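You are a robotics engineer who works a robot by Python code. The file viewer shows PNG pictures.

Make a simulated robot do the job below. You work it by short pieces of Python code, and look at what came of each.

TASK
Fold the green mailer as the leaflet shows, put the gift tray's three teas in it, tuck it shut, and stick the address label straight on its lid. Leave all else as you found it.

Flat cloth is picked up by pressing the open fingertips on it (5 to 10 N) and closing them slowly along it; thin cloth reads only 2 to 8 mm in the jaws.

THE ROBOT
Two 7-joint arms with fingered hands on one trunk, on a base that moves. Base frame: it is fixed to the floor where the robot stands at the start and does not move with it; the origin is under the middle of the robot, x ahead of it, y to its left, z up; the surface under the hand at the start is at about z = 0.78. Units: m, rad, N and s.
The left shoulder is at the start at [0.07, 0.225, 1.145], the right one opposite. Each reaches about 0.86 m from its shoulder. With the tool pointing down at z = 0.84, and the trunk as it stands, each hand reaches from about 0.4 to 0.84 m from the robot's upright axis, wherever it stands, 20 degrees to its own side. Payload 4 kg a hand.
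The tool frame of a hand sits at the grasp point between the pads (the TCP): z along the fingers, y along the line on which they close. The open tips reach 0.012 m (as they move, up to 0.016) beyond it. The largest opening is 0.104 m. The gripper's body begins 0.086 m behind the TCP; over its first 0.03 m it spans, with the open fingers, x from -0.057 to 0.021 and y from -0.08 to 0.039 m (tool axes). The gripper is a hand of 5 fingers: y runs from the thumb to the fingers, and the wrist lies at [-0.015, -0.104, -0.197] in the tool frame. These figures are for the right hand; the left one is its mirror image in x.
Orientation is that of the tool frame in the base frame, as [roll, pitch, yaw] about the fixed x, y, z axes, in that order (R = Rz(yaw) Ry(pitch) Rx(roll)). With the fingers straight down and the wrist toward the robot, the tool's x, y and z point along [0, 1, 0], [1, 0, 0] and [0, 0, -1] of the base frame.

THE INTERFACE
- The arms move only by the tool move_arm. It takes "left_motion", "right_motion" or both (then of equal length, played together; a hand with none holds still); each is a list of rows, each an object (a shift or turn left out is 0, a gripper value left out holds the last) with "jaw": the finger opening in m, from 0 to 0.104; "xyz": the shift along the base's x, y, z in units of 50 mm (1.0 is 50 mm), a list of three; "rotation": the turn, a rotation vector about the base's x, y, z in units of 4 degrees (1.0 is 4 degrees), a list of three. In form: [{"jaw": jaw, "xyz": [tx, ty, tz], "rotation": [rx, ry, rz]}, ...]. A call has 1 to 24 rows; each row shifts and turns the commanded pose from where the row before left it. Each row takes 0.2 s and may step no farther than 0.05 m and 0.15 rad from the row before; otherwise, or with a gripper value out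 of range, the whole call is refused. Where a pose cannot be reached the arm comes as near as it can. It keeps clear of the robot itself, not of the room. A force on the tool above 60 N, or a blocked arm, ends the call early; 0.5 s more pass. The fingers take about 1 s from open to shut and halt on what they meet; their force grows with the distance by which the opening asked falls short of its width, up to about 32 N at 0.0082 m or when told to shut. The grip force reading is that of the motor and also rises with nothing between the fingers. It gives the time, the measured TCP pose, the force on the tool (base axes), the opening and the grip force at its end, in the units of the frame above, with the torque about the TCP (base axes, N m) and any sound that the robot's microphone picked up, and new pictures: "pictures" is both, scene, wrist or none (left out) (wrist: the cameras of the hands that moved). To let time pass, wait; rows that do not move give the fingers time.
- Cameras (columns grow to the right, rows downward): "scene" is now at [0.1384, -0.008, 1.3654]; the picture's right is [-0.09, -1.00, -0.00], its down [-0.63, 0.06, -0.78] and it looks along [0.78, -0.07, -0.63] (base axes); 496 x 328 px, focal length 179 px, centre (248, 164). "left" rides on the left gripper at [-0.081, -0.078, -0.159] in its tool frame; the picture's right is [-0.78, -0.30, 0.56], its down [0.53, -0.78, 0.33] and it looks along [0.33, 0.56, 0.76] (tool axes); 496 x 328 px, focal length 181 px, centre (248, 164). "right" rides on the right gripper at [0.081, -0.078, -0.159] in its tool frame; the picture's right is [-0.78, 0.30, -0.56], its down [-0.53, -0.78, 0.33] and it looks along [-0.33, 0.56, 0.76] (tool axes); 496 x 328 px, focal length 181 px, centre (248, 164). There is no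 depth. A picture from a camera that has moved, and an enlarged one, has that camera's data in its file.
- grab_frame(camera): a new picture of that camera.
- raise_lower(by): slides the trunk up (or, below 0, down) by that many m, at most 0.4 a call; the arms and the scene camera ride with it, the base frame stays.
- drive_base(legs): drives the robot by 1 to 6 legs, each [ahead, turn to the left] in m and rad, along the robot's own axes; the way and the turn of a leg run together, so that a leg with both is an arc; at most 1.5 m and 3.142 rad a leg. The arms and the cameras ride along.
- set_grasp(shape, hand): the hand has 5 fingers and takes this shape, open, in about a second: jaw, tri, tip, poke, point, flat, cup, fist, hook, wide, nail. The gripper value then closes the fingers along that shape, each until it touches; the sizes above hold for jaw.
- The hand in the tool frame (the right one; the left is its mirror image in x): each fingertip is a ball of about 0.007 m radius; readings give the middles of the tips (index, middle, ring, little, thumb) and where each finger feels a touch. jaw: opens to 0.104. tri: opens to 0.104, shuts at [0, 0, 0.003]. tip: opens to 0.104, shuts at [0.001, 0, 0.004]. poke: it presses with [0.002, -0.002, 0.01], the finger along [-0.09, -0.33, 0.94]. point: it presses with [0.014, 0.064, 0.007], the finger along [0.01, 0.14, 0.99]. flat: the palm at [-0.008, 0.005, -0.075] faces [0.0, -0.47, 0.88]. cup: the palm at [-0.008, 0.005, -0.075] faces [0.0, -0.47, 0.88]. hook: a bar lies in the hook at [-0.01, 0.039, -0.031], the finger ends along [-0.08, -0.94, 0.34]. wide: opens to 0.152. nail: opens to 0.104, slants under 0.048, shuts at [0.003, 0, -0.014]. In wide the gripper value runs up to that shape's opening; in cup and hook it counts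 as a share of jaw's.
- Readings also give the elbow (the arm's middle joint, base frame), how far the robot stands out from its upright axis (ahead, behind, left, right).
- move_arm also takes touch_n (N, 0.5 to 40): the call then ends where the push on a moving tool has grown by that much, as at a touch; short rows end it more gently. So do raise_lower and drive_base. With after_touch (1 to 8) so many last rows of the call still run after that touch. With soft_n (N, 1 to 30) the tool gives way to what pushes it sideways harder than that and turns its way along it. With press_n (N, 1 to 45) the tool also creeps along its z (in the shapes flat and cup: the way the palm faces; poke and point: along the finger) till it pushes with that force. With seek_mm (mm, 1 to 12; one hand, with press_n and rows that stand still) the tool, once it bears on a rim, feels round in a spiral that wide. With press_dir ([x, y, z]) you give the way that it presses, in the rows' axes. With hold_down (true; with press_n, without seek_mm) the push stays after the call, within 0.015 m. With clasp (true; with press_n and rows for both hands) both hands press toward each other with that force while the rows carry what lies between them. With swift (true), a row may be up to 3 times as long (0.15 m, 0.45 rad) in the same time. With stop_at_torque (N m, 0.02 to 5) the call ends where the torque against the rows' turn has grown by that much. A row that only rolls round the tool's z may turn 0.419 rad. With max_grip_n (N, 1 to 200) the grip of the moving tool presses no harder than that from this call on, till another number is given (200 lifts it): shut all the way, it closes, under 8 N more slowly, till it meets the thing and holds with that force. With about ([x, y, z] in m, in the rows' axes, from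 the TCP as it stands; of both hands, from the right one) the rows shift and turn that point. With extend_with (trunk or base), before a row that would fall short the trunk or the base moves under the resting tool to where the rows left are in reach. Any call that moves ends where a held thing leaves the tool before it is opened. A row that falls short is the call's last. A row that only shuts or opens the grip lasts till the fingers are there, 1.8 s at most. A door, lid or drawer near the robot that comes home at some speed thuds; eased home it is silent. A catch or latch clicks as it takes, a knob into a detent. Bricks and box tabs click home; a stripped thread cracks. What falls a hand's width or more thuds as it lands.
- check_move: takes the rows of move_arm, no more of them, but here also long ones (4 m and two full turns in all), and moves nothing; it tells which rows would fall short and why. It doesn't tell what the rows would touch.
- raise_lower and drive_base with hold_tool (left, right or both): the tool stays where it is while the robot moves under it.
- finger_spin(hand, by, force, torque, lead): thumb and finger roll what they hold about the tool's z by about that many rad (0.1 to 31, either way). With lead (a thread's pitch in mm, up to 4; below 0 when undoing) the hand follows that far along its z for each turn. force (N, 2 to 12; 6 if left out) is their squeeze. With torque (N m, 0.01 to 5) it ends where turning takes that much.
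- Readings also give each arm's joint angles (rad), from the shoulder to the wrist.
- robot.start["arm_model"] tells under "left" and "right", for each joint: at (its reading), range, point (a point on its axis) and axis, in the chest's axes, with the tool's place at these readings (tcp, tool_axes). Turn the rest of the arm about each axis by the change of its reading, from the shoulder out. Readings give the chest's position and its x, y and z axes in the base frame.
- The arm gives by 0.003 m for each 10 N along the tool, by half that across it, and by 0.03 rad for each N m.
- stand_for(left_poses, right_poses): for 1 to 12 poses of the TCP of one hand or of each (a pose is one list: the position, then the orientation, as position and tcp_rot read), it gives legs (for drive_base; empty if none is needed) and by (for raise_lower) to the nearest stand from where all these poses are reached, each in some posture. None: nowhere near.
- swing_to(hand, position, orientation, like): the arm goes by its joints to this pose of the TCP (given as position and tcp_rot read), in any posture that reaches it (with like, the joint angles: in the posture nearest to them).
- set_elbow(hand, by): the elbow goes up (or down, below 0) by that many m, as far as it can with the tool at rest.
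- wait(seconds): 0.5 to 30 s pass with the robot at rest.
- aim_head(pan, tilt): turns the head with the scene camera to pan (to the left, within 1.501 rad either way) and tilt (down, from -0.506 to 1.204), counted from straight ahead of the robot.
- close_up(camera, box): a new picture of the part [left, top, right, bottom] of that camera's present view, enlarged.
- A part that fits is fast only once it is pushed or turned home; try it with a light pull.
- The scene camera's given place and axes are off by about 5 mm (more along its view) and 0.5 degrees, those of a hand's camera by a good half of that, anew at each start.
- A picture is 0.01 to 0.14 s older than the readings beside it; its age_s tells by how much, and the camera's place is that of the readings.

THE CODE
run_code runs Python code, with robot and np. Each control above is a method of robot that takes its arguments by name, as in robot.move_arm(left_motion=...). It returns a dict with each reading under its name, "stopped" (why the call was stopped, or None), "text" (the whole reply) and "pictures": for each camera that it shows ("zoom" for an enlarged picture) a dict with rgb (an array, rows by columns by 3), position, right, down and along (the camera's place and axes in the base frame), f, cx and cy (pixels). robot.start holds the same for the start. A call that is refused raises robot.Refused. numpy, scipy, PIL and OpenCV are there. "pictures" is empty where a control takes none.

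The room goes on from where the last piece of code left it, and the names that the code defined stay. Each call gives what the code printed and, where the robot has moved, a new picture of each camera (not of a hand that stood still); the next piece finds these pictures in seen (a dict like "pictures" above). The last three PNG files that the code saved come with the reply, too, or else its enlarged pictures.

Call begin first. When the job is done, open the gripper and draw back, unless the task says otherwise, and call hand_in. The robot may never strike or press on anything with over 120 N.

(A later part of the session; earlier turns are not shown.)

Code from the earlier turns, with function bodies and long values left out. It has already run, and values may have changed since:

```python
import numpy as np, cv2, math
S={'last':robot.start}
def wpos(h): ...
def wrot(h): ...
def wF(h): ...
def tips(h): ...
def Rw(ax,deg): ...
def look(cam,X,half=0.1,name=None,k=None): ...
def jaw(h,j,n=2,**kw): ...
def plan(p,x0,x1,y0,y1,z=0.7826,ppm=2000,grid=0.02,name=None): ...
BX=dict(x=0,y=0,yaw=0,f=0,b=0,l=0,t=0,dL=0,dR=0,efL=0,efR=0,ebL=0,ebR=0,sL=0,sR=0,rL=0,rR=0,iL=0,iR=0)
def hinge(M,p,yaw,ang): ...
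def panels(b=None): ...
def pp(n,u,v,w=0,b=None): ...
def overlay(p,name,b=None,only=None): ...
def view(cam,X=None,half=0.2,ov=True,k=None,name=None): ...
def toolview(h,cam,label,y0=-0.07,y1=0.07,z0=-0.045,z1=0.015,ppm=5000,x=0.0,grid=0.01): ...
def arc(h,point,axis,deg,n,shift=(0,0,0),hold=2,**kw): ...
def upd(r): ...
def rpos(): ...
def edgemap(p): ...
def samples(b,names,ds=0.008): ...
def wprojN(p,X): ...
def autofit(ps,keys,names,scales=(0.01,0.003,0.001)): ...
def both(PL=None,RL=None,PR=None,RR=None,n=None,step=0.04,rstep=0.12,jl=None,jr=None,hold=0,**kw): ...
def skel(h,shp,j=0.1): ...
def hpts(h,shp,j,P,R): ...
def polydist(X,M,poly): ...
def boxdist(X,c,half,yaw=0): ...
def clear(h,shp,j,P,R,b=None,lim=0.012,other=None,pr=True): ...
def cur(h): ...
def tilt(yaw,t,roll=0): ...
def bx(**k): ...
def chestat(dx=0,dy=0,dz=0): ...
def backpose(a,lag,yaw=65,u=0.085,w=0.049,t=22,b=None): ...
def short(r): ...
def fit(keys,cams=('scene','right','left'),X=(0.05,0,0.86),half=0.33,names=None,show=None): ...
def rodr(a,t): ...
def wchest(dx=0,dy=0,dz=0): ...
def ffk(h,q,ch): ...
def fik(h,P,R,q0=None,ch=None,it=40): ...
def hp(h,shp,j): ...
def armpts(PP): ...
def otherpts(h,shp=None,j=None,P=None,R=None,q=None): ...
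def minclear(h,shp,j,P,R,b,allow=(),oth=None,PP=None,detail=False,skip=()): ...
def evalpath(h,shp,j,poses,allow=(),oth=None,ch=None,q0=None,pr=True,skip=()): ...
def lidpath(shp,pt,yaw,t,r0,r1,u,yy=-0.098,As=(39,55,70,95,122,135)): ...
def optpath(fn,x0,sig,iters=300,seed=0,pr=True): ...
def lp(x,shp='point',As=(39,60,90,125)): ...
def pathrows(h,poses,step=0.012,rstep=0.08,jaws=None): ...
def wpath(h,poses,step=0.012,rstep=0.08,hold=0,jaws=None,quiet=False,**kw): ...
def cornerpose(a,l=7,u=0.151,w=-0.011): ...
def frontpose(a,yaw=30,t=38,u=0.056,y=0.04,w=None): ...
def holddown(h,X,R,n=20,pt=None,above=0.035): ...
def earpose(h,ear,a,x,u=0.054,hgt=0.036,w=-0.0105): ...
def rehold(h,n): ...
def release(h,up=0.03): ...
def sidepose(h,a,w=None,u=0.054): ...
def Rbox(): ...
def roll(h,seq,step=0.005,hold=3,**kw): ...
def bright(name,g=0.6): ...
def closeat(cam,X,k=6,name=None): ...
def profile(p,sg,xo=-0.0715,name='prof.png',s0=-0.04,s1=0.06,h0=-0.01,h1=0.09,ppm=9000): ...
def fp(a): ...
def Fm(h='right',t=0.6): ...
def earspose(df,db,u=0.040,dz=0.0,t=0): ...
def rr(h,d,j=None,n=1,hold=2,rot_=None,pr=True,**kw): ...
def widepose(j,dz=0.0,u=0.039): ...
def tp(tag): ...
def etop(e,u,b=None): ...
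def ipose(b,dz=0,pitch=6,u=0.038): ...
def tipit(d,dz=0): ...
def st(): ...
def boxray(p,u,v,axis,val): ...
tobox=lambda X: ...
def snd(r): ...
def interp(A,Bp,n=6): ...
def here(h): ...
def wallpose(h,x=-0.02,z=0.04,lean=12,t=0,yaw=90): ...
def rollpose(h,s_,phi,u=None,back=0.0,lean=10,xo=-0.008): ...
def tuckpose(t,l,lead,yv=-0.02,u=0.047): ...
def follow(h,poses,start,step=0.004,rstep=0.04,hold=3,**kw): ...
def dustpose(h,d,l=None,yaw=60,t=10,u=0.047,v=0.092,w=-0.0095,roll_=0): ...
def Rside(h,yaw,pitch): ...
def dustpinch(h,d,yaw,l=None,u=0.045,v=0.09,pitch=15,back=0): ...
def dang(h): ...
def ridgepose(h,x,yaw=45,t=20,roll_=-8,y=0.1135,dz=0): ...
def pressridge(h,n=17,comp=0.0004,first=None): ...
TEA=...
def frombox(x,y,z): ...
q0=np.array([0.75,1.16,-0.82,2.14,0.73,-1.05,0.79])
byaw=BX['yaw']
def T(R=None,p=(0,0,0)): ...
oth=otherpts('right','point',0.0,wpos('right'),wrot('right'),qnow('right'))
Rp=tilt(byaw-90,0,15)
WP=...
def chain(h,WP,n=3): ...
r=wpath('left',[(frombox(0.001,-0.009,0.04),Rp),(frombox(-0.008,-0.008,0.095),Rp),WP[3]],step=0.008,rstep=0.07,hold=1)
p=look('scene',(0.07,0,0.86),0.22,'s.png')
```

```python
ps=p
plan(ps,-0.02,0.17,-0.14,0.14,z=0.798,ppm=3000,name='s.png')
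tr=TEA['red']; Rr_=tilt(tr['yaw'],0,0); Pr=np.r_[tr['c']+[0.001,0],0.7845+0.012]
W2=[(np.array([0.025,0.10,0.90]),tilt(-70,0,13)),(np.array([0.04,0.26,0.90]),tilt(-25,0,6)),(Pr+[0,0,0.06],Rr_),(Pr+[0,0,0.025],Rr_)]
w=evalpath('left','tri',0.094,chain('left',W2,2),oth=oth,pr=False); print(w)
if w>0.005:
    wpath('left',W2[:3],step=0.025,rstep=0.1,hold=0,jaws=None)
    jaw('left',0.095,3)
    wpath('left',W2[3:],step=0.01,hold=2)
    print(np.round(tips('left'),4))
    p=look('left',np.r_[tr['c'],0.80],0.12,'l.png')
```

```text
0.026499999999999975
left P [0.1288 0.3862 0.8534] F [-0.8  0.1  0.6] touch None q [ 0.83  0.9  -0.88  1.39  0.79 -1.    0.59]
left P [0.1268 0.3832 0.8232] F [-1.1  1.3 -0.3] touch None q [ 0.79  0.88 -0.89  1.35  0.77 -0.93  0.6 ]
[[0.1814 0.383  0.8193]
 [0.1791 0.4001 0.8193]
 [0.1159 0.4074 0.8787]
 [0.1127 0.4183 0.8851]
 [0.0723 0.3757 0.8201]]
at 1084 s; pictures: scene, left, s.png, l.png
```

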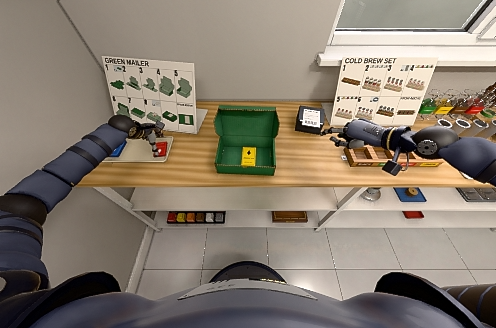

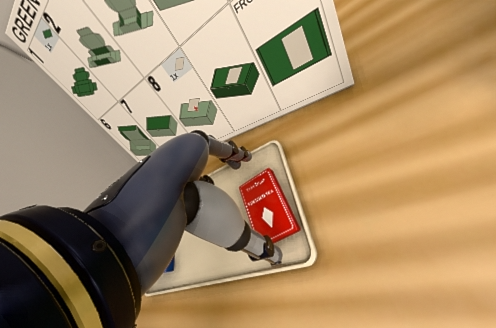

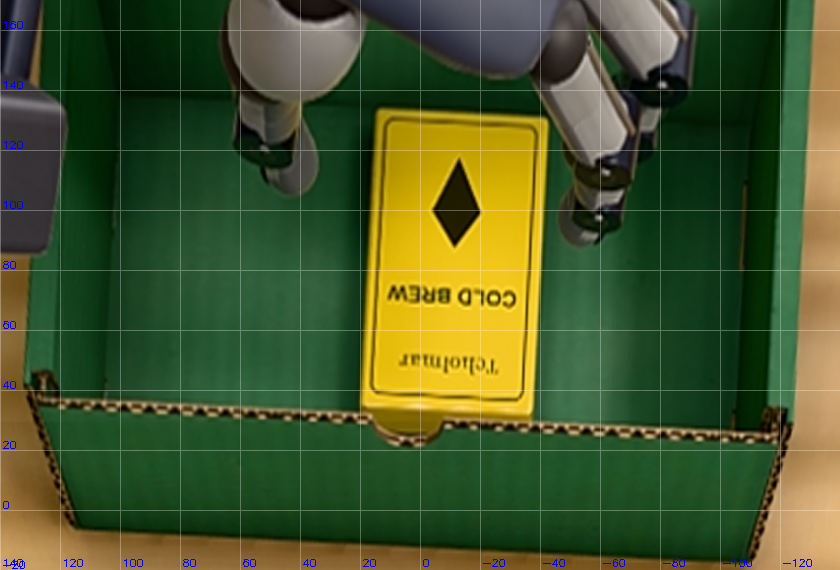

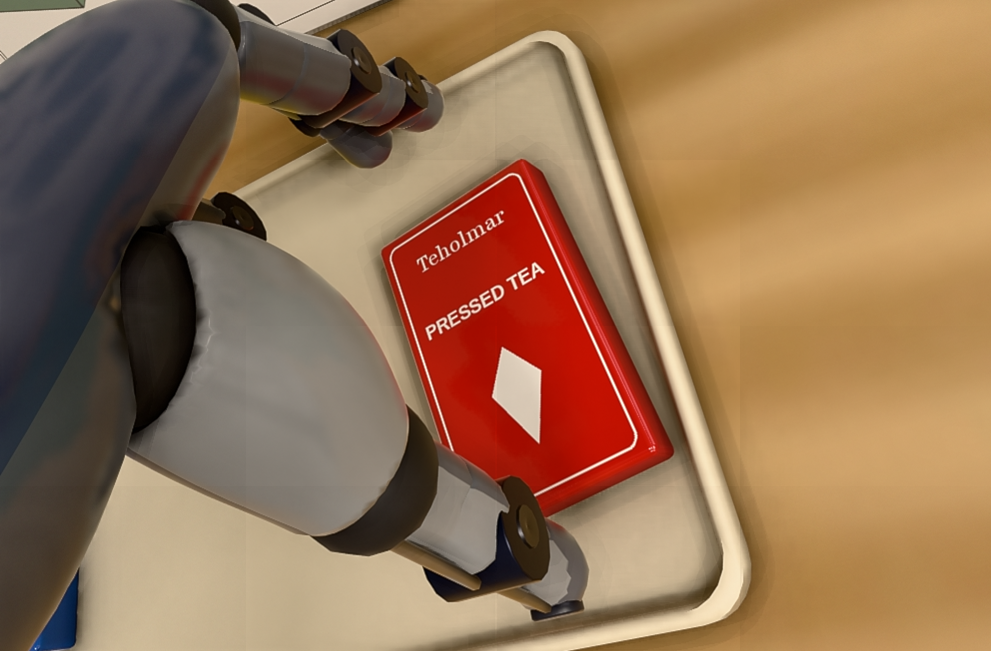

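```python
rr('left',[0.0005,0.0005,-0.018],n=5,touch_n=2.5)
r=rr('left',[0,0,-0.014],n=10,hold=0,touch_n=1.5)
print(np.round(tips('left'),4))
p=look('left',np.r_[tr['c'],0.80],0.12,'l.png')
```

```text
left [0.1291 0.3838 0.804 ] F [ 0.4 -0.4  0.3] gap 0.0964 g 0.0 touch None  
left [0.1276 0.3825 0.7964] F [ 0.2 -0.3 -0.3] gap 0.0963 g 0.0 touch [None, [0.013, 0.0559, 0.0124], None, None, None] stopped in row 8 (left hand): the force on the tool changed by as much as was asked; the commanded pose now lies on the row's line, as far along as the tool got 
[[0.1823 0.3824 0.7925]
 [0.1799 0.3996 0.7925]
 [0.1166 0.4065 0.852 ]
 [0.1134 0.4174 0.8584]
 [0.0731 0.3749 0.7932]]
at 1088 s; pictures: scene, left, l.png
```

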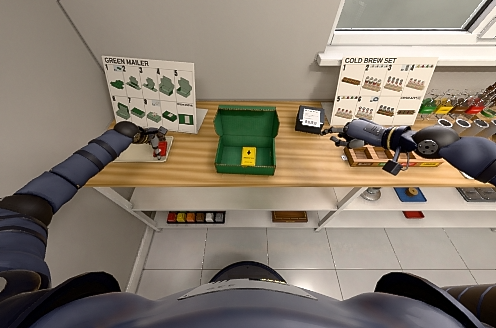

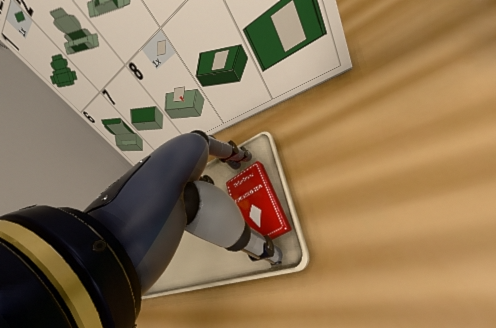

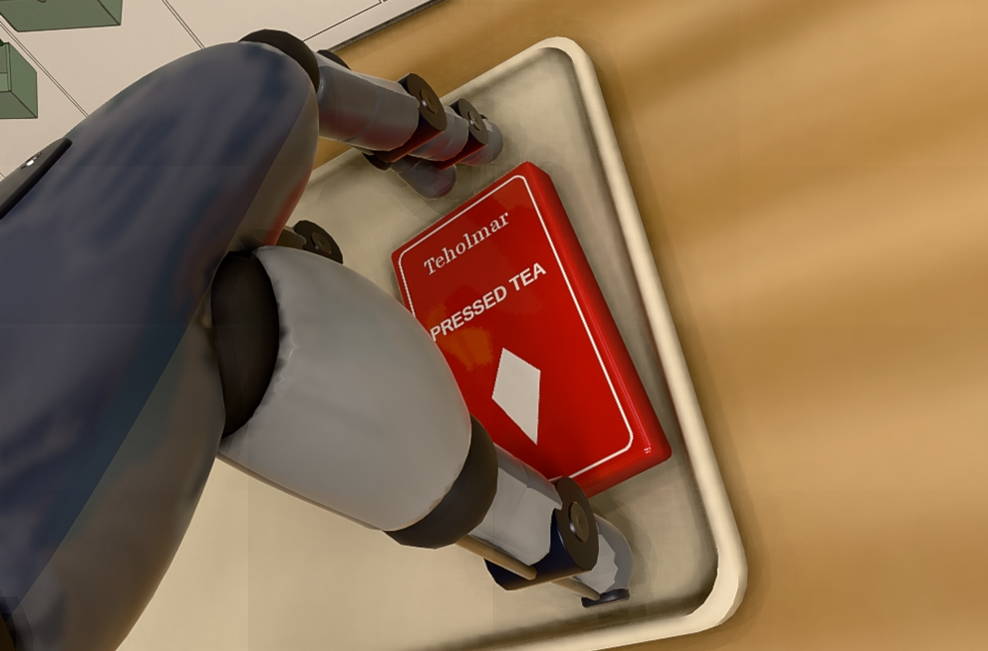

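```python
rr('left',[-0.001,0,0.0012],hold=1)
r=jaw('left',0.06,3,max_grip_n=8); snd(r)
print(S['left_finger_gap'],S['left_grasp_force'],S.get('left_touch'),np.round(wF('left'),1),np.round(wpos('left'),4))
r=rr('left',[0,0,0.015],n=4,hold=3); snd(r)
p=look('left',np.r_[tr['c'],0.815],0.12,'l.png')
```

```text
left [0.1267 0.383  0.7972] F [-0.3  1.  -0.2] gap 0.0971 g 0.0 touch None  
0.0802 7.6 [[-0.0093, 0.0425, 0.0023], [0.0092, 0.0423, 0.004], None, None, [0.0, -0.038, 0.0032]] [-0.2  0.3 -0.3] [0.1267 0.383  0.7972]
left [0.1263 0.3832 0.8125] F [-0.7 -0.1 -1.2] gap 0.0801 g 8.0 touch [[-0.0096, 0.0423, 0.0037], [0.0091, 0.0416, 0.0034], None, None, [-0.0008, -0.0384, 0.0034]]
at 1092 s; pictures: scene, left, l.png
```

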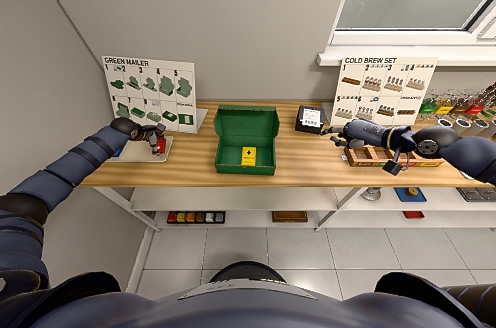

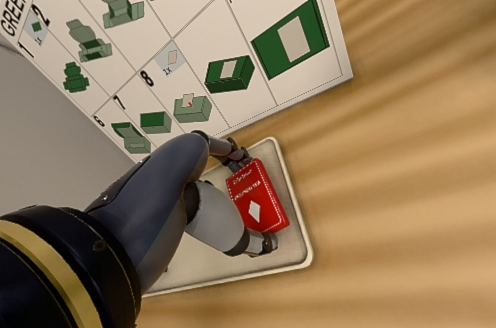

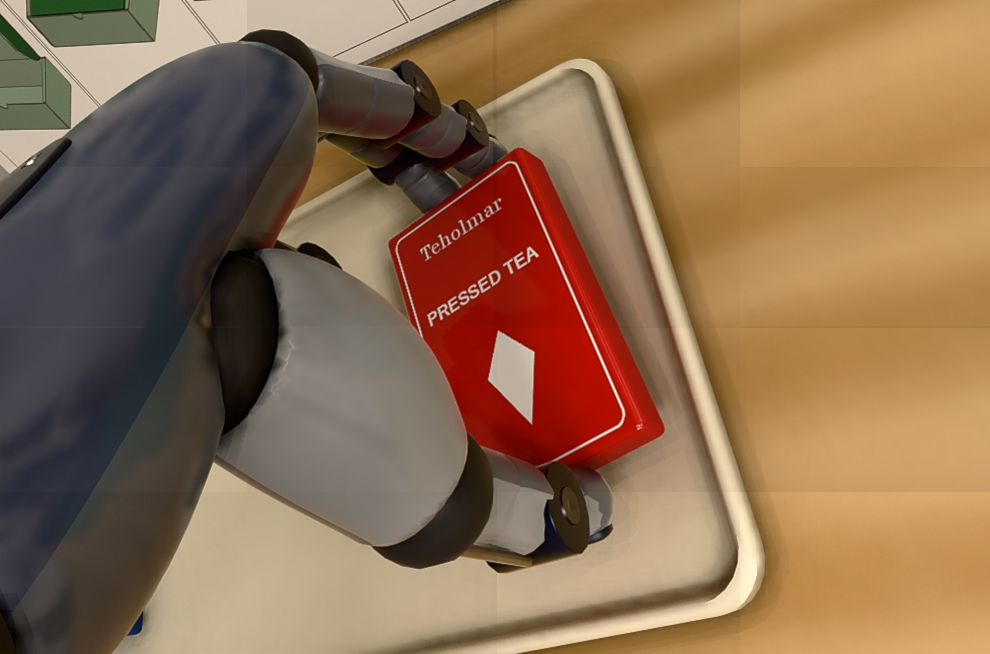

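```python
R0=tilt(byaw,0,0)
W3=[(np.array([0.11,0.38,0.87]),Rr_),(np.array([0.015,0.22,0.895]),tilt(0,0,0)),(np.array([0.01,0.08,0.895]),R0),(np.array([0.025,-0.05,0.89]),R0),(frombox(-0.014,-0.064,0.092),R0),(frombox(-0.005,-0.067,0.06),R0),(frombox(0.001,-0.067,0.034),R0)]
w=evalpath('left','tri',0.081,chain('left',W3,2),oth=oth); print(w)
```

```text
[0.118 0.382 0.841] q [ 0.81  0.92 -0.9   1.42  0.78 -0.97  0.63] e 0.0000 ['middle-tray 46', 'middle-table 50', 'middle-leaflet 63', 'cam-dL 151']
[0.11 0.38 0.87] q [ 0.83  0.97 -0.89  1.5   0.8  -1.04  0.65] e 0.0000 ['middle-leaflet 70', 'middle-tray 75', 'middle-table 79', 'cam-dL 159']
[0.062 0.3   0.883] q [ 0.79  0.99 -0.91  1.8   0.71 -1.17  0.83] e 0.0000 ['middle-table 92', 'middle-tray 92', 'middle-leaflet 101', 'cam-dL 136']
[0.015 0.22  0.895] q [ 0.79  0.93 -0.97  2.03  0.63 -1.32  0.97] e 0.0000 ['index-sL 97', 'index-rL 98', 'index-dL 100', 'index-efL 101']
[0.012 0.15  0.895] q [ 0.85  0.75 -1.05  2.03  0.55 -1.45  1.04] e 0.0001 ['index-rL 41', 'index-sL 41', 'index-efL 45', 'index-iL 46']
[0.01  0.08  0.895] q [ 0.91  0.57 -1.14  1.98  0.49 -1.53  1.12] e 0.0001 ['middle-rL 38', 'middle-iL 38', 'middle-dL 40', 'middle-sL 42']
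[0.018 0.015 0.893] q [ 0.98  0.38 -1.22  1.85  0.45 -1.57  1.18] e 0.0001 ['thumb-f 40', 'palm-t 58', 'middle-l 77', 'palm-dL 78']
[ 0.025 -0.05   0.89 ] q [ 1.03  0.2  -1.28  1.69  0.43 -1.58  1.23] e 0.0001 ['thumb-f 33', 'palm-t 51', 'index-iR 54', 'index-rR 54']
[ 0.041 -0.057  0.882] q [ 1.03  0.17 -1.28  1.6   0.43 -1.52  1.21] e 0.0001 ['thumb-f 22', 'index-iR 45', 'index-rR 45', 'index-dR 46']
[ 0.058 -0.064  0.874] q [ 1.04  0.14 -1.28  1.51  0.42 -1.47  1.18] e 0.0001 ['thumb-f 21', 'middle-l 32', 'index-iR 36', 'index-rR 36']
[ 0.062 -0.065  0.858] q [ 1.02  0.13 -1.29  1.47  0.41 -1.43  1.18] e 0.0000 ['thumb-f 17', 'middle-l 27', 'index-iR 29', 'index-rR 30']
[ 0.066 -0.067  0.842] q [ 1.    0.11 -1.3   1.42  0.39 -1.39  1.18] e 0.0000 ['thumb-f 19', 'middle-l 21', 'middle-b 23', 'index-iR 27']
[ 0.069 -0.067  0.829] q [ 0.99  0.11 -1.31  1.39  0.38 -1.36  1.18] e 0.0000 ['middle-l 18', 'middle-b 19', 'thumb-f 21', 'index-iR 26']
[ 0.072 -0.067  0.816] q [ 0.98  0.1  -1.32  1.35  0.36 -1.32  1.18] e 0.0000 ['middle-l 14', 'middle-b 15', 'thumb-f 23', 'middle-base 23']
0.014226440088860964
at 1092 s; pictures: none, as the robot has not moved
```

```python
r=wpath('left',W3[:4],step=0.018,rstep=0.07,hold=1); snd(r)
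r=wpath('left',W3[4:],step=0.006,rstep=0.07,hold=2,touch_n=3); snd(r)
print(tobox(wpos('left')))
p=look('scene',(0.07,0,0.86),0.22,'s.png')
pl=look('left',wpos('left'),0.12,'l.png')
```

```text
left P [ 0.0251 -0.0493  0.8894] F [-0.9 -0.6 -1.1] touch [[-0.009, 0.041, 0.0039], [0.0084, 0.0408, 0.0046], None, None, [0.0006, -0.039, 0.0033]] q [ 0.94  0.17 -1.18  1.69  0.35 -1.61  1.15]
left P [ 0.0719 -0.0687  0.8185] F [ 0.6  0.5 -0.8] touch [[-0.0086, 0.0414, 0.005], [0.0093, 0.0407, 0.0038], None, None, [0.0009, -0.0398, 0.0035]] q [ 0.9   0.07 -1.21  1.35  0.29 -1.35  1.1 ]
[ 0.0007 -0.0683  0.0365]
at 1104 s; pictures: scene, left, s.png, l.png
```

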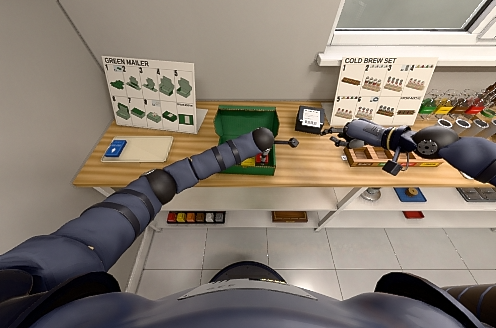

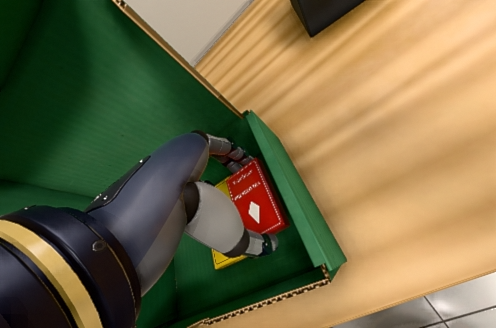

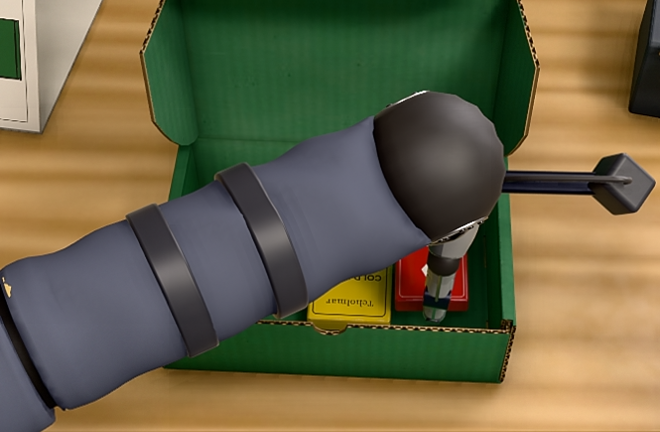

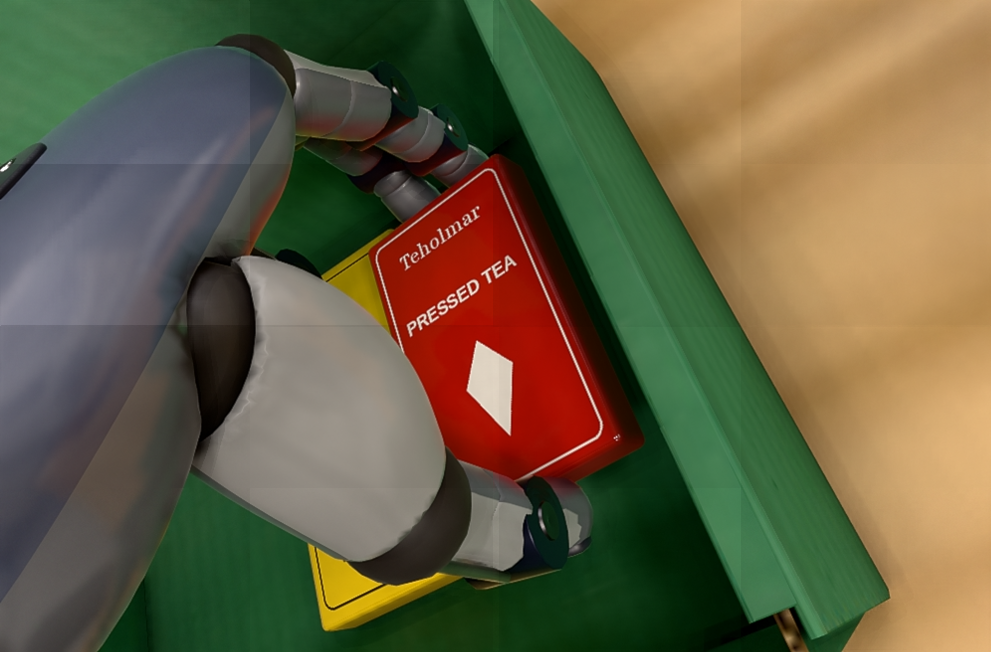

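```python
r=rr('left',[0.002,0,-0.014],n=7,hold=1,touch_n=2.5)
r=rr('left',[0,0,-0.014],n=10,hold=0,touch_n=1.8); snd(r)
z=tobox(wpos('left')); print(z)
if z[2]<0.0175:
    r=jaw('left',0.090,4); snd(r); print(S['left_finger_gap'],S.get('left_touch'))
    r=wpath('left',[(frombox(0.0,-0.067,0.034),R0),(frombox(-0.005,-0.067,0.06),R0),(frombox(-0.012,-0.064,0.095),R0),W3[3],W3[2]],step=0.01,rstep=0.07,hold=1); snd(r)
pl=look('left',frombox(0,-0.03,0.01),0.15,'l.png')
```

```text
left [ 0.0753 -0.0669  0.8022] F [ 0.3 -0.4 -0.2] gap 0.0767 g 7.8 touch [[-0.0089, 0.0417, 0.0043], [0.0084, 0.0409, 0.0037], None, None, [0.0002, -0.0392, 0.0032]]  
left [ 0.0744 -0.0686  0.796 ] F [-0.2 -0.4  1.1] gap 0.0766 g 8.0 touch [[-0.0095, 0.0409, 0.0034], [0.0097, 0.0409, 0.0042], None, None, [0.0001, -0.0397, 0.0028]] stopped in row 8 (left hand): the force on the tool changed by as much as was asked; the commanded pose now lies on the row's line, as far along as the tool got 
   >> ["stopped in row 8 (left hand): the force on the tool changed by as much as was asked; the commanded pose now lies on the row's line, as far along as the tool got"]
[ 0.0032 -0.0681  0.014 ]
0.0899 None
left P [0.0091 0.0818 0.8956] F [-0.1 -0.3 -0.8] touch None q [ 0.86  0.55 -1.08  1.98  0.46 -1.56  1.07]
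at 1116 s; pictures: scene, left, l.png
```

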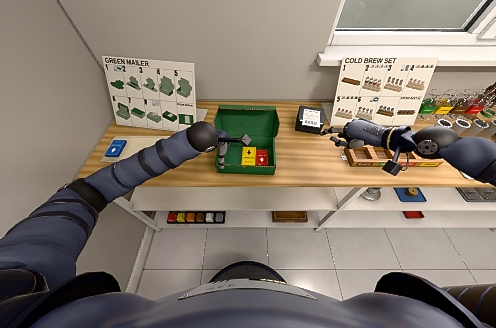

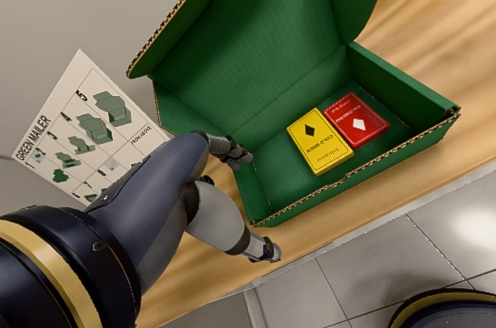

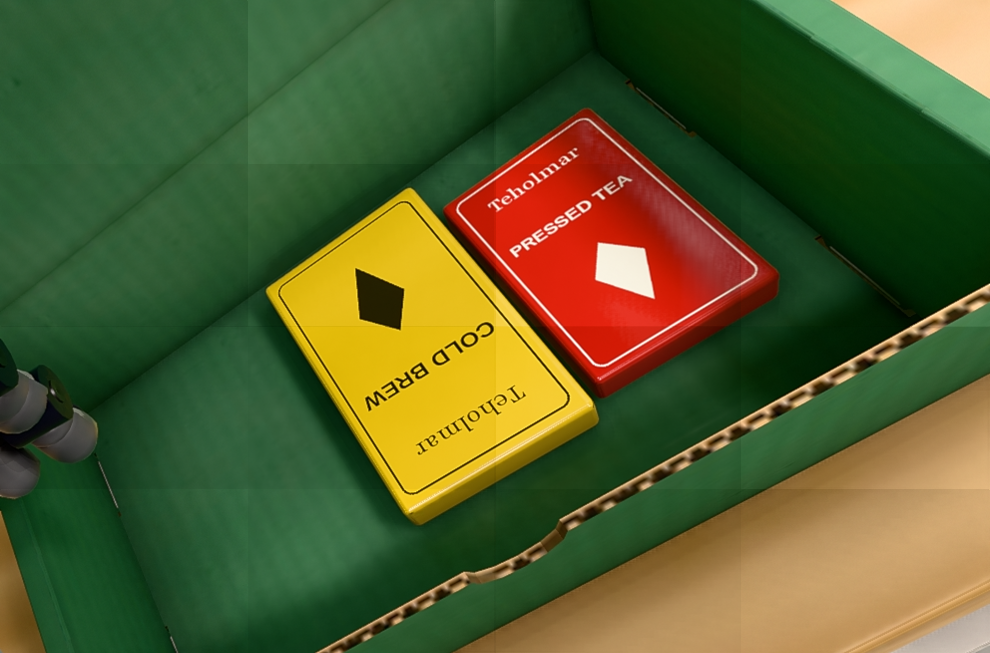

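```python
tb=TEA['blu']; Rb_=tilt(tb['yaw'],0,0); Pb=np.r_[tb['c']+[-0.001,-0.003],0.7845+0.012]
W2=[(np.array([0.015,0.22,0.90]),tilt(0,0,0)),(np.array([0.08,0.42,0.89]),Rb_),(Pb+[0,0,0.06],Rb_),(Pb+[0,0,0.025],Rb_)]
w=evalpath('left','tri',0.102,chain('left',W2,2)+[(Pb+[0,0,0.01],Rb_,BX)],oth=oth,pr=True); print(w)
```

```text
[0.012 0.151 0.898] q [ 0.81  0.73 -0.99  2.03  0.53 -1.47  1.01] e 0.0001 ['index-dL 42', 'index-rL 44', 'index-sL 44', 'index-iL 49']
[0.015 0.22  0.9  ] q [ 0.75  0.9  -0.89  2.04  0.62 -1.36  0.93] e 0.0001 ['index-dL 97', 'index-sL 100', 'index-rL 100', 'index-efL 105']
[0.048 0.32  0.895] q [ 0.7   1.05 -0.79  1.84  0.8  -1.13  0.68] e 0.0000 ['middle-tray 101', 'middle-table 104', 'middle-leaflet 111', 'arm-lwall 158']
[0.08 0.42 0.89] q [ 0.73  1.1  -0.76  1.54  1.03 -0.97  0.33] e 0.0000 ['middle-tray 95', 'middle-leaflet 97', 'middle-table 99', 'arm-lwall 149']
[0.105 0.5   0.873] q [ 0.8   1.05 -0.75  1.2   1.21 -0.9  -0.02] e 0.0000 ['middle-tray 78', 'middle-table 82', 'middle-leaflet 86', 'wrist-lwall 149']
[0.13  0.581 0.856] q [ 0.99  0.88 -0.72  0.62  1.37 -0.91 -0.52] e 0.0001 ['middle-tray 62', 'middle-table 66', 'wrist-lwall 68', 'middle-leaflet 75']
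[0.13  0.581 0.839] q [ 0.98  0.85 -0.71  0.57  1.38 -0.88 -0.57] e 0.0001 ['middle-tray 44', 'middle-table 48', 'wrist-lwall 68', 'middle-leaflet 75']
[0.13  0.581 0.822] q [ 0.98  0.81 -0.7   0.5   1.39 -0.85 -0.63] e 0.0003 ['middle-tray 26', 'middle-table 30', 'wrist-lwall 68', 'middle-leaflet 75']
[0.13  0.581 0.806] q [ 0.99  0.77 -0.69  0.41  1.41 -0.83 -0.7 ] e 0.0002 ['middle-tray 11', 'middle-table 15', 'wrist-lwall 68', 'middle-leaflet 75']
0.011499999999999962
at 1116 s; pictures: none, as the robot has not moved
```

```python
Rb_=tilt(tb['yaw'],0,10); Pb=np.r_[tb['c']+[-0.001,-0.001],0.7845+0.013]
W2=[(np.array([0.015,0.22,0.90]),tilt(0,0,5)),(np.array([0.08,0.42,0.89]),Rb_),(Pb+[0,0,0.06],Rb_),(Pb+[0,0,0.025],Rb_)]
w=evalpath('left','tri',0.102,chain('left',W2,1)+[(Pb+[0,0,0.0],Rb_,BX)],oth=oth,pr=True); print(w)
evalpath('left','tri',0.099,[(frombox(0.0,0.049,0.014),tilt(byaw,0,10),BX)],oth=oth,q0=q0,skip=('base','table'))
wpath('left',W2[:3],step=0.025,rstep=0.1,hold=0,jaws=None)
jaw('left',0.102,3)
wpath('left',W2[3:],step=0.01,hold=2)
print(np.round(tips('left'),4))
pl=look('left',np.r_[tb['c'],0.80],0.12,'l.png')
plan(pl,0.04,0.23,0.50,0.66,z=0.798,ppm=4000,grid=0.02,name='s.png');
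```

```text
[0.015 0.22  0.9  ] q [ 0.8   0.87 -0.96  2.04  0.56 -1.44  0.93] e 0.0000 ['index-dL 96', 'index-sL 100', 'index-rL 100', 'index-efL 105']
[0.08 0.42 0.89] q [ 0.75  1.07 -0.79  1.61  0.8  -1.07  0.41] e 0.0001 ['index-tray 95', 'middle-leaflet 96', 'index-table 99', 'arm-lwall 155']
[0.13  0.583 0.857] q [ 0.92  0.93 -0.77  0.83  1.15 -0.83 -0.32] e 0.0001 ['index-tray 62', 'index-table 66', 'middle-leaflet 75', 'palm-lwall 97']
[0.13  0.583 0.822] q [ 0.9   0.88 -0.77  0.74  1.17 -0.76 -0.38] e 0.0002 ['index-tray 27', 'index-table 31', 'middle-leaflet 75', 'palm-lwall 97']
[0.13  0.583 0.798] q [ 0.89  0.84 -0.77  0.66  1.2  -0.72 -0.44] e 0.0002 ['index-tray 2', 'index-table 6', 'middle-leaflet 75', 'palm-lwall 97']
0.002484749064326949
[0.078 0.049 0.796] q [ 0.83  0.28 -1.16  1.47  0.23 -1.39  0.95] e 0.0001 ['middle-b 7', 'thumb-f 11', 'middle-l 12', 'little-iL 18']
left P [0.1314 0.5799 0.8561] F [ 0.3 -0.4  0.2] touch None q [ 0.94  0.94 -0.84  0.84  1.19 -0.81 -0.31]
left P [0.1316 0.5841 0.8227] F [-0.2  0.6 -0.7] touch None q [ 0.92  0.89 -0.83  0.73  1.21 -0.75 -0.37]
[[0.1874 0.5744 0.8165]
 [0.1894 0.594  0.8211]
 [0.1246 0.5993 0.8825]
 [0.1238 0.609  0.8895]
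 [0.072  0.5853 0.8219]]
at 1128 s; pictures: scene, left, l.png, s.png
```

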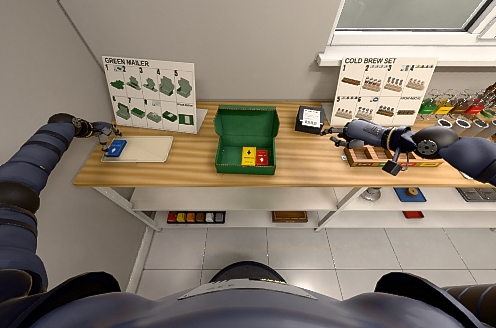

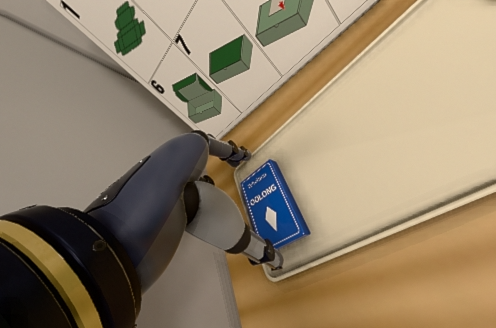

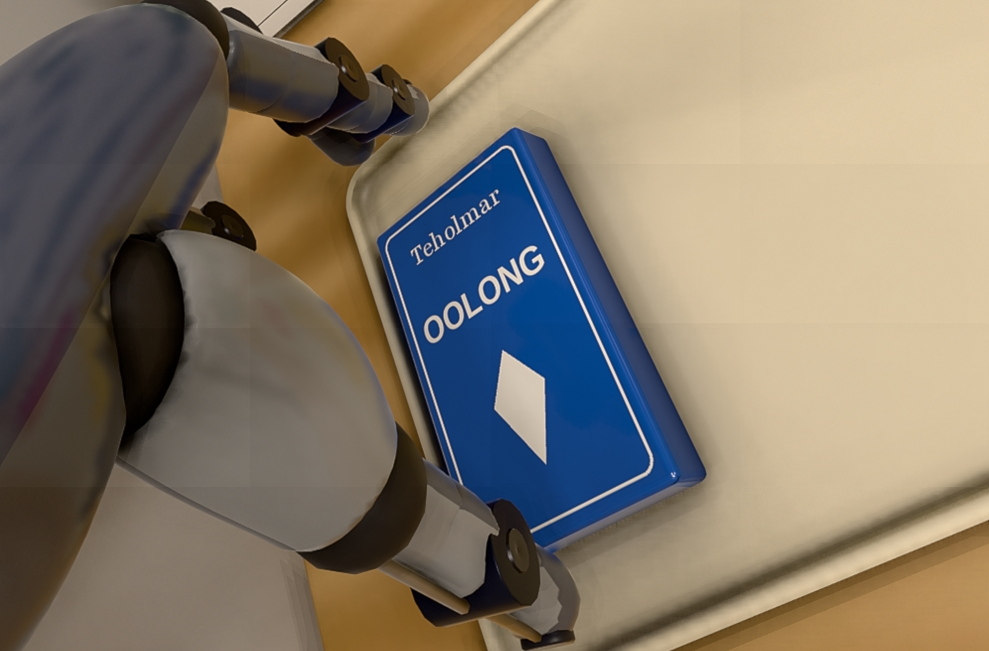

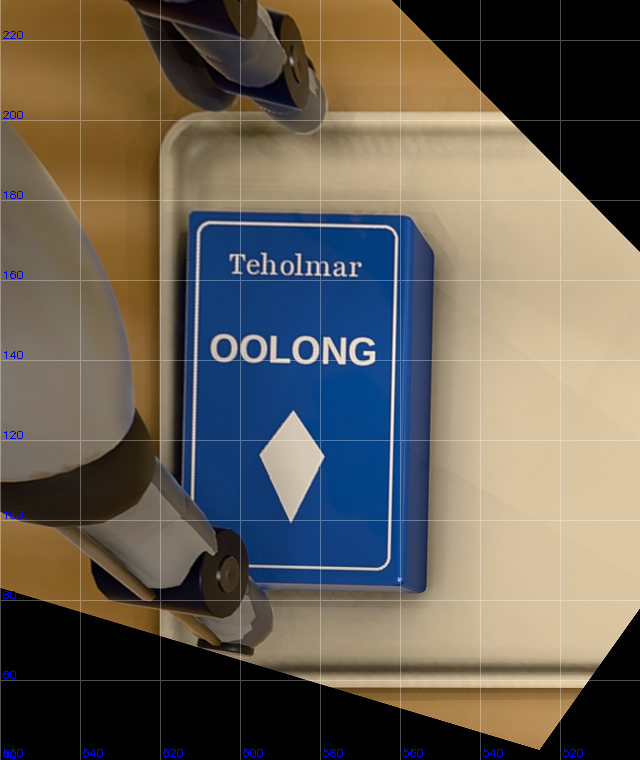

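```python
r=rr('left',[0.0003,0,-0.008],n=3,rot_=[-3,-1.2,0])
print(np.round(tips('left'),4))
r=rr('left',[0,0,-0.024],n=16,hold=0,touch_n=1.5)
print(np.round(tips('left'),4))
pl=look('left',np.r_[tb['c'],0.80],0.12,'l.png')
```

```text
left [0.1308 0.5823 0.815 ] F [0.4 0.1 0.6] gap 0.0972 g 0.1 touch None  
[[0.1866 0.5723 0.8105]
 [0.1885 0.5921 0.8142]
 [0.1224 0.6006 0.8738]
 [0.1216 0.6107 0.8803]
 [0.0712 0.5835 0.8128]]
left [0.1301 0.5837 0.7937] F [-0.2  0.7  1.5] gap 0.0965 g 0.0 touch [None, None, None, None, [-0.0005, -0.0585, 0.0091]] stopped in row 16 (left hand): the force on the tool changed by as much as was asked; the commanded pose now lies on the row's line, as far along as the tool got 
[[0.1875 0.5744 0.7911]
 [0.1879 0.5935 0.7927]
 [0.1219 0.6019 0.8526]
 [0.121  0.612  0.859 ]
 [0.0711 0.5844 0.7915]]
at 1133 s; pictures: scene, left, l.png
```

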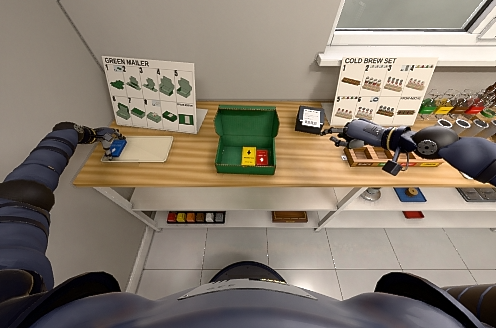

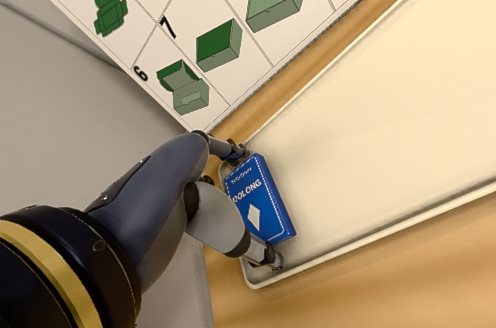

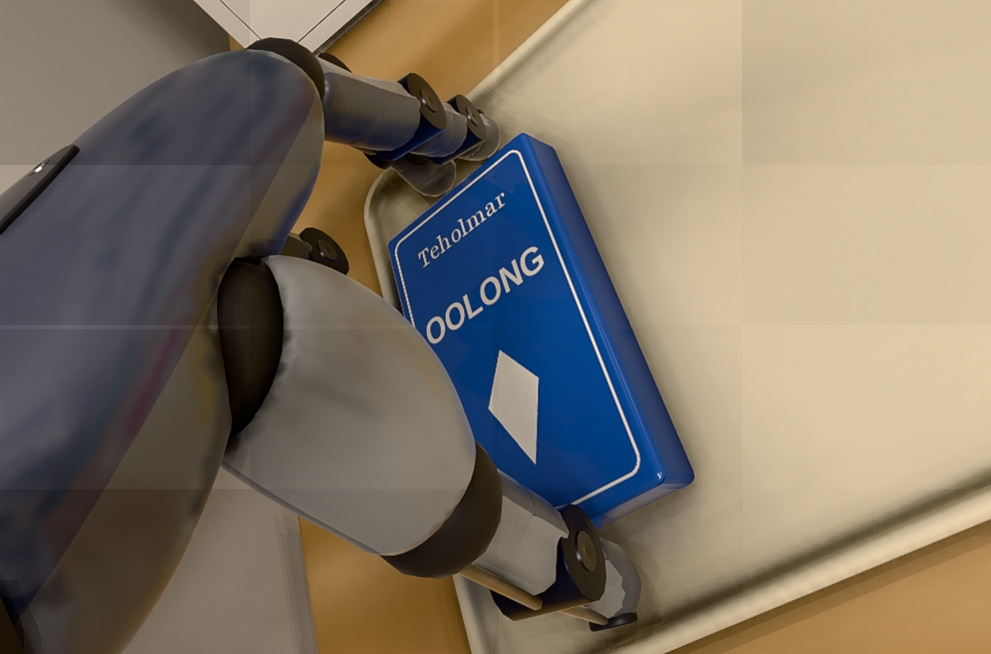

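```python
rr('left',[0,0,0.0018],hold=1)
r=jaw('left',0.07,3,max_grip_n=8); snd(r)
print(S['left_finger_gap'],S['left_grasp_force'],S.get('left_touch'),np.round(wF('left'),1),np.round(wpos('left'),4))
Rg=wrot('left'); Pg=wpos('left').copy()
r=rr('left',[0,-0.001,0.018],n=5,hold=3); snd(r)
pl=look('left',np.r_[tb['c'],0.815],0.12,'l.png')
```

```text
left [0.1319 0.583  0.7959] F [-0.9 -0.2  0.6] gap 0.0936 g 0.0 touch None  
0.0868 7.6 [[-0.0094, 0.0468, 0.0007], [0.0091, 0.0464, 0.0032], None, None, [-0.0005, -0.0456, 0.0001]] [ 0.1  0.4 -0.2] [0.132  0.5831 0.7962]
left [0.1305 0.5819 0.8144] F [ 0.8 -1.  -0.6] gap 0.0851 g 8.1 touch [[-0.0088, 0.0458, 0.0008], [0.0092, 0.0461, 0.0038], None, None, [-0.0021, -0.046, -0.0005]]
at 1137 s; pictures: scene, left, l.png
```

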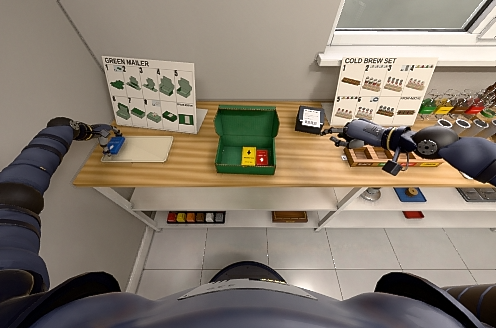

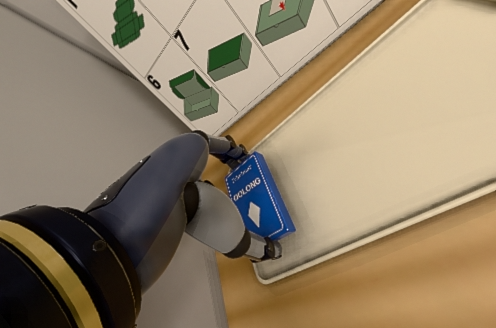

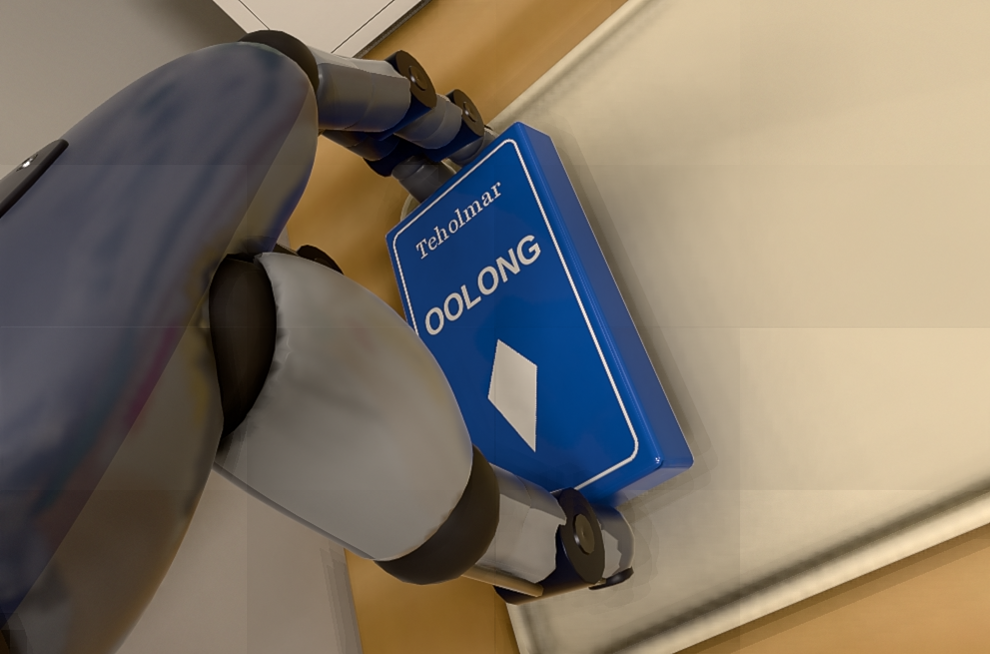

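```python
Rq=Rw('z',byaw-tb['yaw'])*Rg
W3=[(np.array([0.12,0.56,0.86]),Rg),(np.array([0.08,0.42,0.88]),Rg),(np.array([0.01,0.22,0.895]),Rq),(np.array([0.01,0.09,0.895]),Rq),(np.array([0.03,0.052,0.89]),Rq),(frombox(-0.012,0.049,0.092),Rq),(frombox(-0.004,0.049,0.06),Rq),(frombox(-0.001,0.049,0.034),Rq)]
w=evalpath('left','tri',0.092,chain('left',W3,2),oth=oth,pr=False); print(w)
if w>0.006:
    r=wpath('left',W3[:5],step=0.018,rstep=0.07,hold=1); snd(r)
    r=wpath('left',W3[5:],step=0.006,rstep=0.07,hold=2,touch_n=3); snd(r)
    print(tobox(wpos('left')))
    p=look('scene',(0.07,0,0.86),0.22,'s.png')
    pl=look('left',wpos('left'),0.12,'l.png')
```

```text
0.012613197535993687
left P [0.0284 0.0525 0.8902] F [-0.   0.4 -0.6] touch [[-0.0095, 0.0464, 0.0002], [0.0084, 0.0457, 0.004], None, None, [-0.0002, -0.0452, 0.0005]] q [ 0.88  0.38 -1.1   1.84  0.32 -1.66  1.  ]
left P [0.0778 0.0473 0.8163] F [ 0.5 -0.2 -1.2] touch [[-0.0089, 0.046, 0.0001], [0.0093, 0.0459, 0.0041], None, None, [-0.0004, -0.0455, -0.0002]] q [ 0.85  0.32 -1.15  1.54  0.27 -1.39  0.97]
[0.0003 0.0477 0.0343]
at 1149 s; pictures: scene, left, s.png, l.png
```

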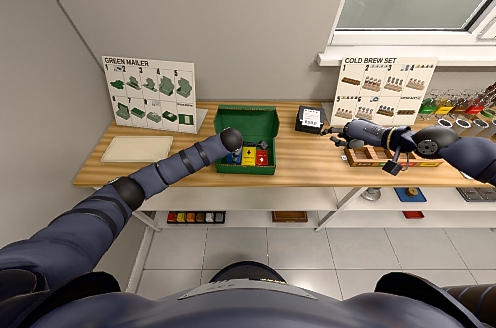

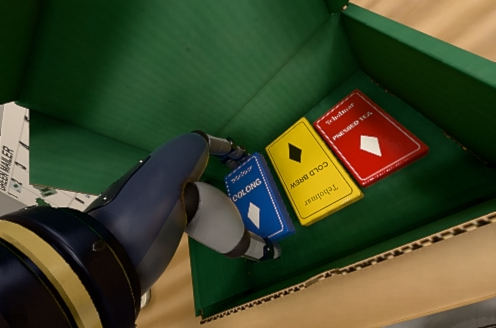

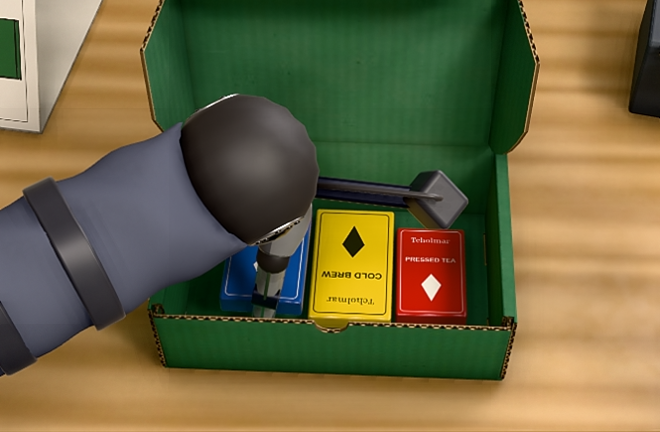

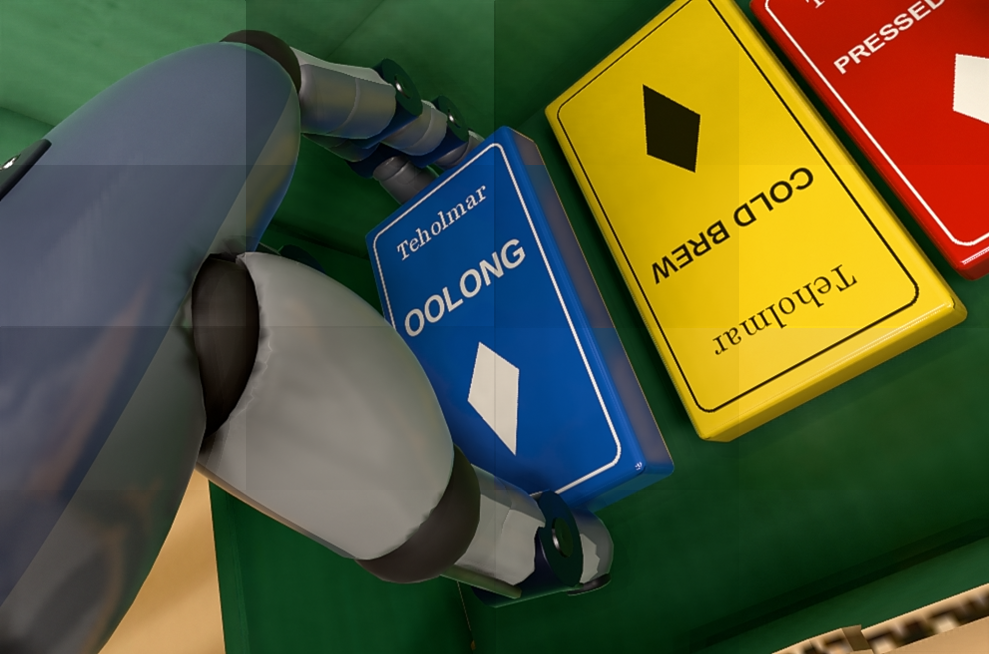

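```python
r=rr('left',[0.001,0,-0.014],n=7,hold=1,touch_n=2.5)
r=rr('left',[0,0,-0.014],n=10,hold=0,touch_n=1.8); snd(r)
z=tobox(wpos('left')); print(z)
if z[2]<0.0175:
    r=jaw('left',0.099,4); snd(r); print(S['left_finger_gap'],S.get('left_touch'))
    r=wpath('left',[(frombox(0.0,0.048,0.034),Rq),(frombox(-0.003,0.048,0.06),Rq),(frombox(-0.008,0.048,0.095),Rq),W3[4],W3[3]],step=0.008,rstep=0.07,hold=1); snd(r)
pl=look('left',frombox(0,0,0.01),0.17,'l.png')
```

```text
left [0.0804 0.0492 0.8032] F [0.2 0.4 0.1] gap 0.0866 g 8.3 touch [[-0.0095, 0.0464, 0.0009], [0.0082, 0.0463, 0.0045], None, None, [-0.0011, -0.0459, 0.0]]  
left [0.0785 0.048  0.7952] F [-0.3 -0.5  0.8] gap 0.0844 g 8.1 touch [[-0.0085, 0.0458, 0.0011], [0.0084, 0.0455, 0.004], None, None, [-0.0008, -0.0454, 0.0005]] stopped in row 8 (left hand): the force on the tool changed by as much as was asked; the commanded pose now lies on the row's line, as far along as the tool got 
   >> ["stopped in row 8 (left hand): the force on the tool changed by as much as was asked; the commanded pose now lies on the row's line, as far along as the tool got"]
[0.0009 0.0485 0.0132]
0.0957 [None, [0.0095, 0.0718, -0.0108], None, None, None]
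left P [0.0108 0.093  0.8942] F [0.4 0.6 0.2] touch None q [ 0.83  0.5  -1.06  1.97  0.35 -1.67  0.98]
at 1161 s; pictures: scene, left, l.png
```

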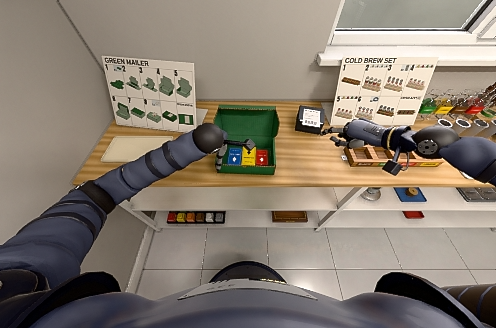

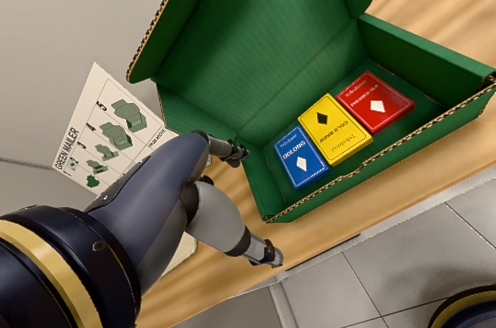

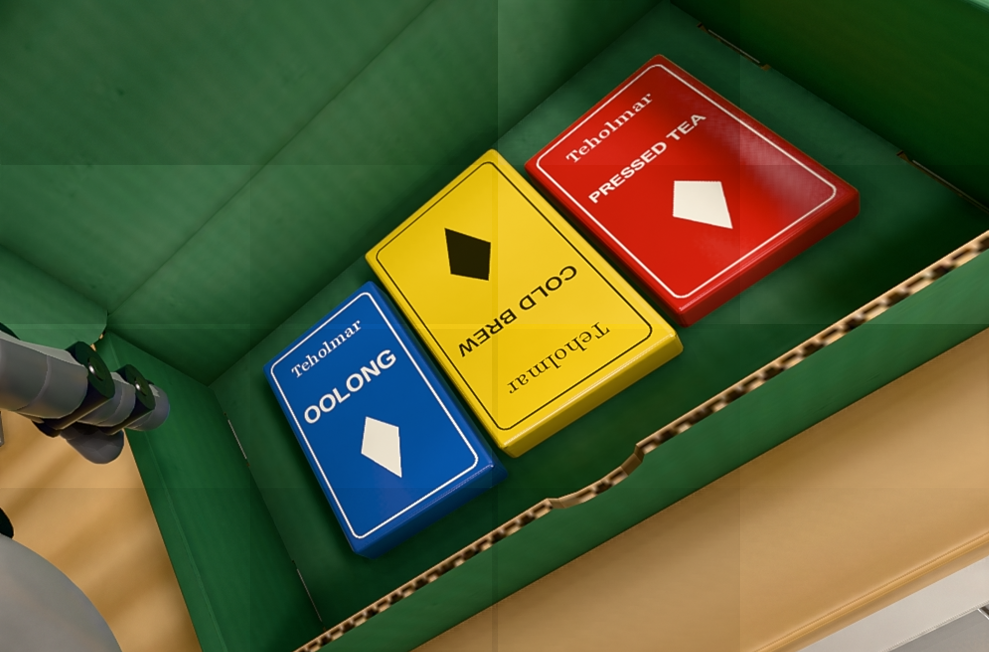

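```python
wpath('left',[(np.array([-0.03,0.16,0.93]),tilt(byaw,3,0)),(np.array([-0.03,0.22,1.02]),tilt(byaw,0,0))],step=0.02,hold=1)
jaw('left',0.05,5,max_grip_n=30)
print(S['left_finger_gap']); TT=wrot('left').inv().apply(np.array(tips('left'))-wpos('left')); print(np.round(TT,4))
fit(['x','y','yaw','f','b','l','t','dL','dR'],X=(0.08,0,0.92),half=0.33)
```

```text
left P [-0.032   0.2192  1.0205] F [-0.8 -0.1  0.6] touch None q [ 0.87  0.95 -0.67  2.26  0.88 -1.66  0.9 ]
0.0478
[[-0.0081  0.0315  0.0039]
 [ 0.0089  0.0322  0.0044]
 [ 0.025  -0.0068 -0.0547]
 [ 0.0361 -0.0082 -0.0617]
 [ 0.0008 -0.0329  0.0028]]
{'x': 0.0775, 'y': -0.0029, 'yaw': -2.7069, 'f': 81.6832, 'b': 83.6359, 'l': 4.625, 't': 66.6746, 'dL': 75.2026, 'dR': 79.0086} inliers 0.62
at 1166 s; pictures: scene, left, scene.png, right.png, left.png
```

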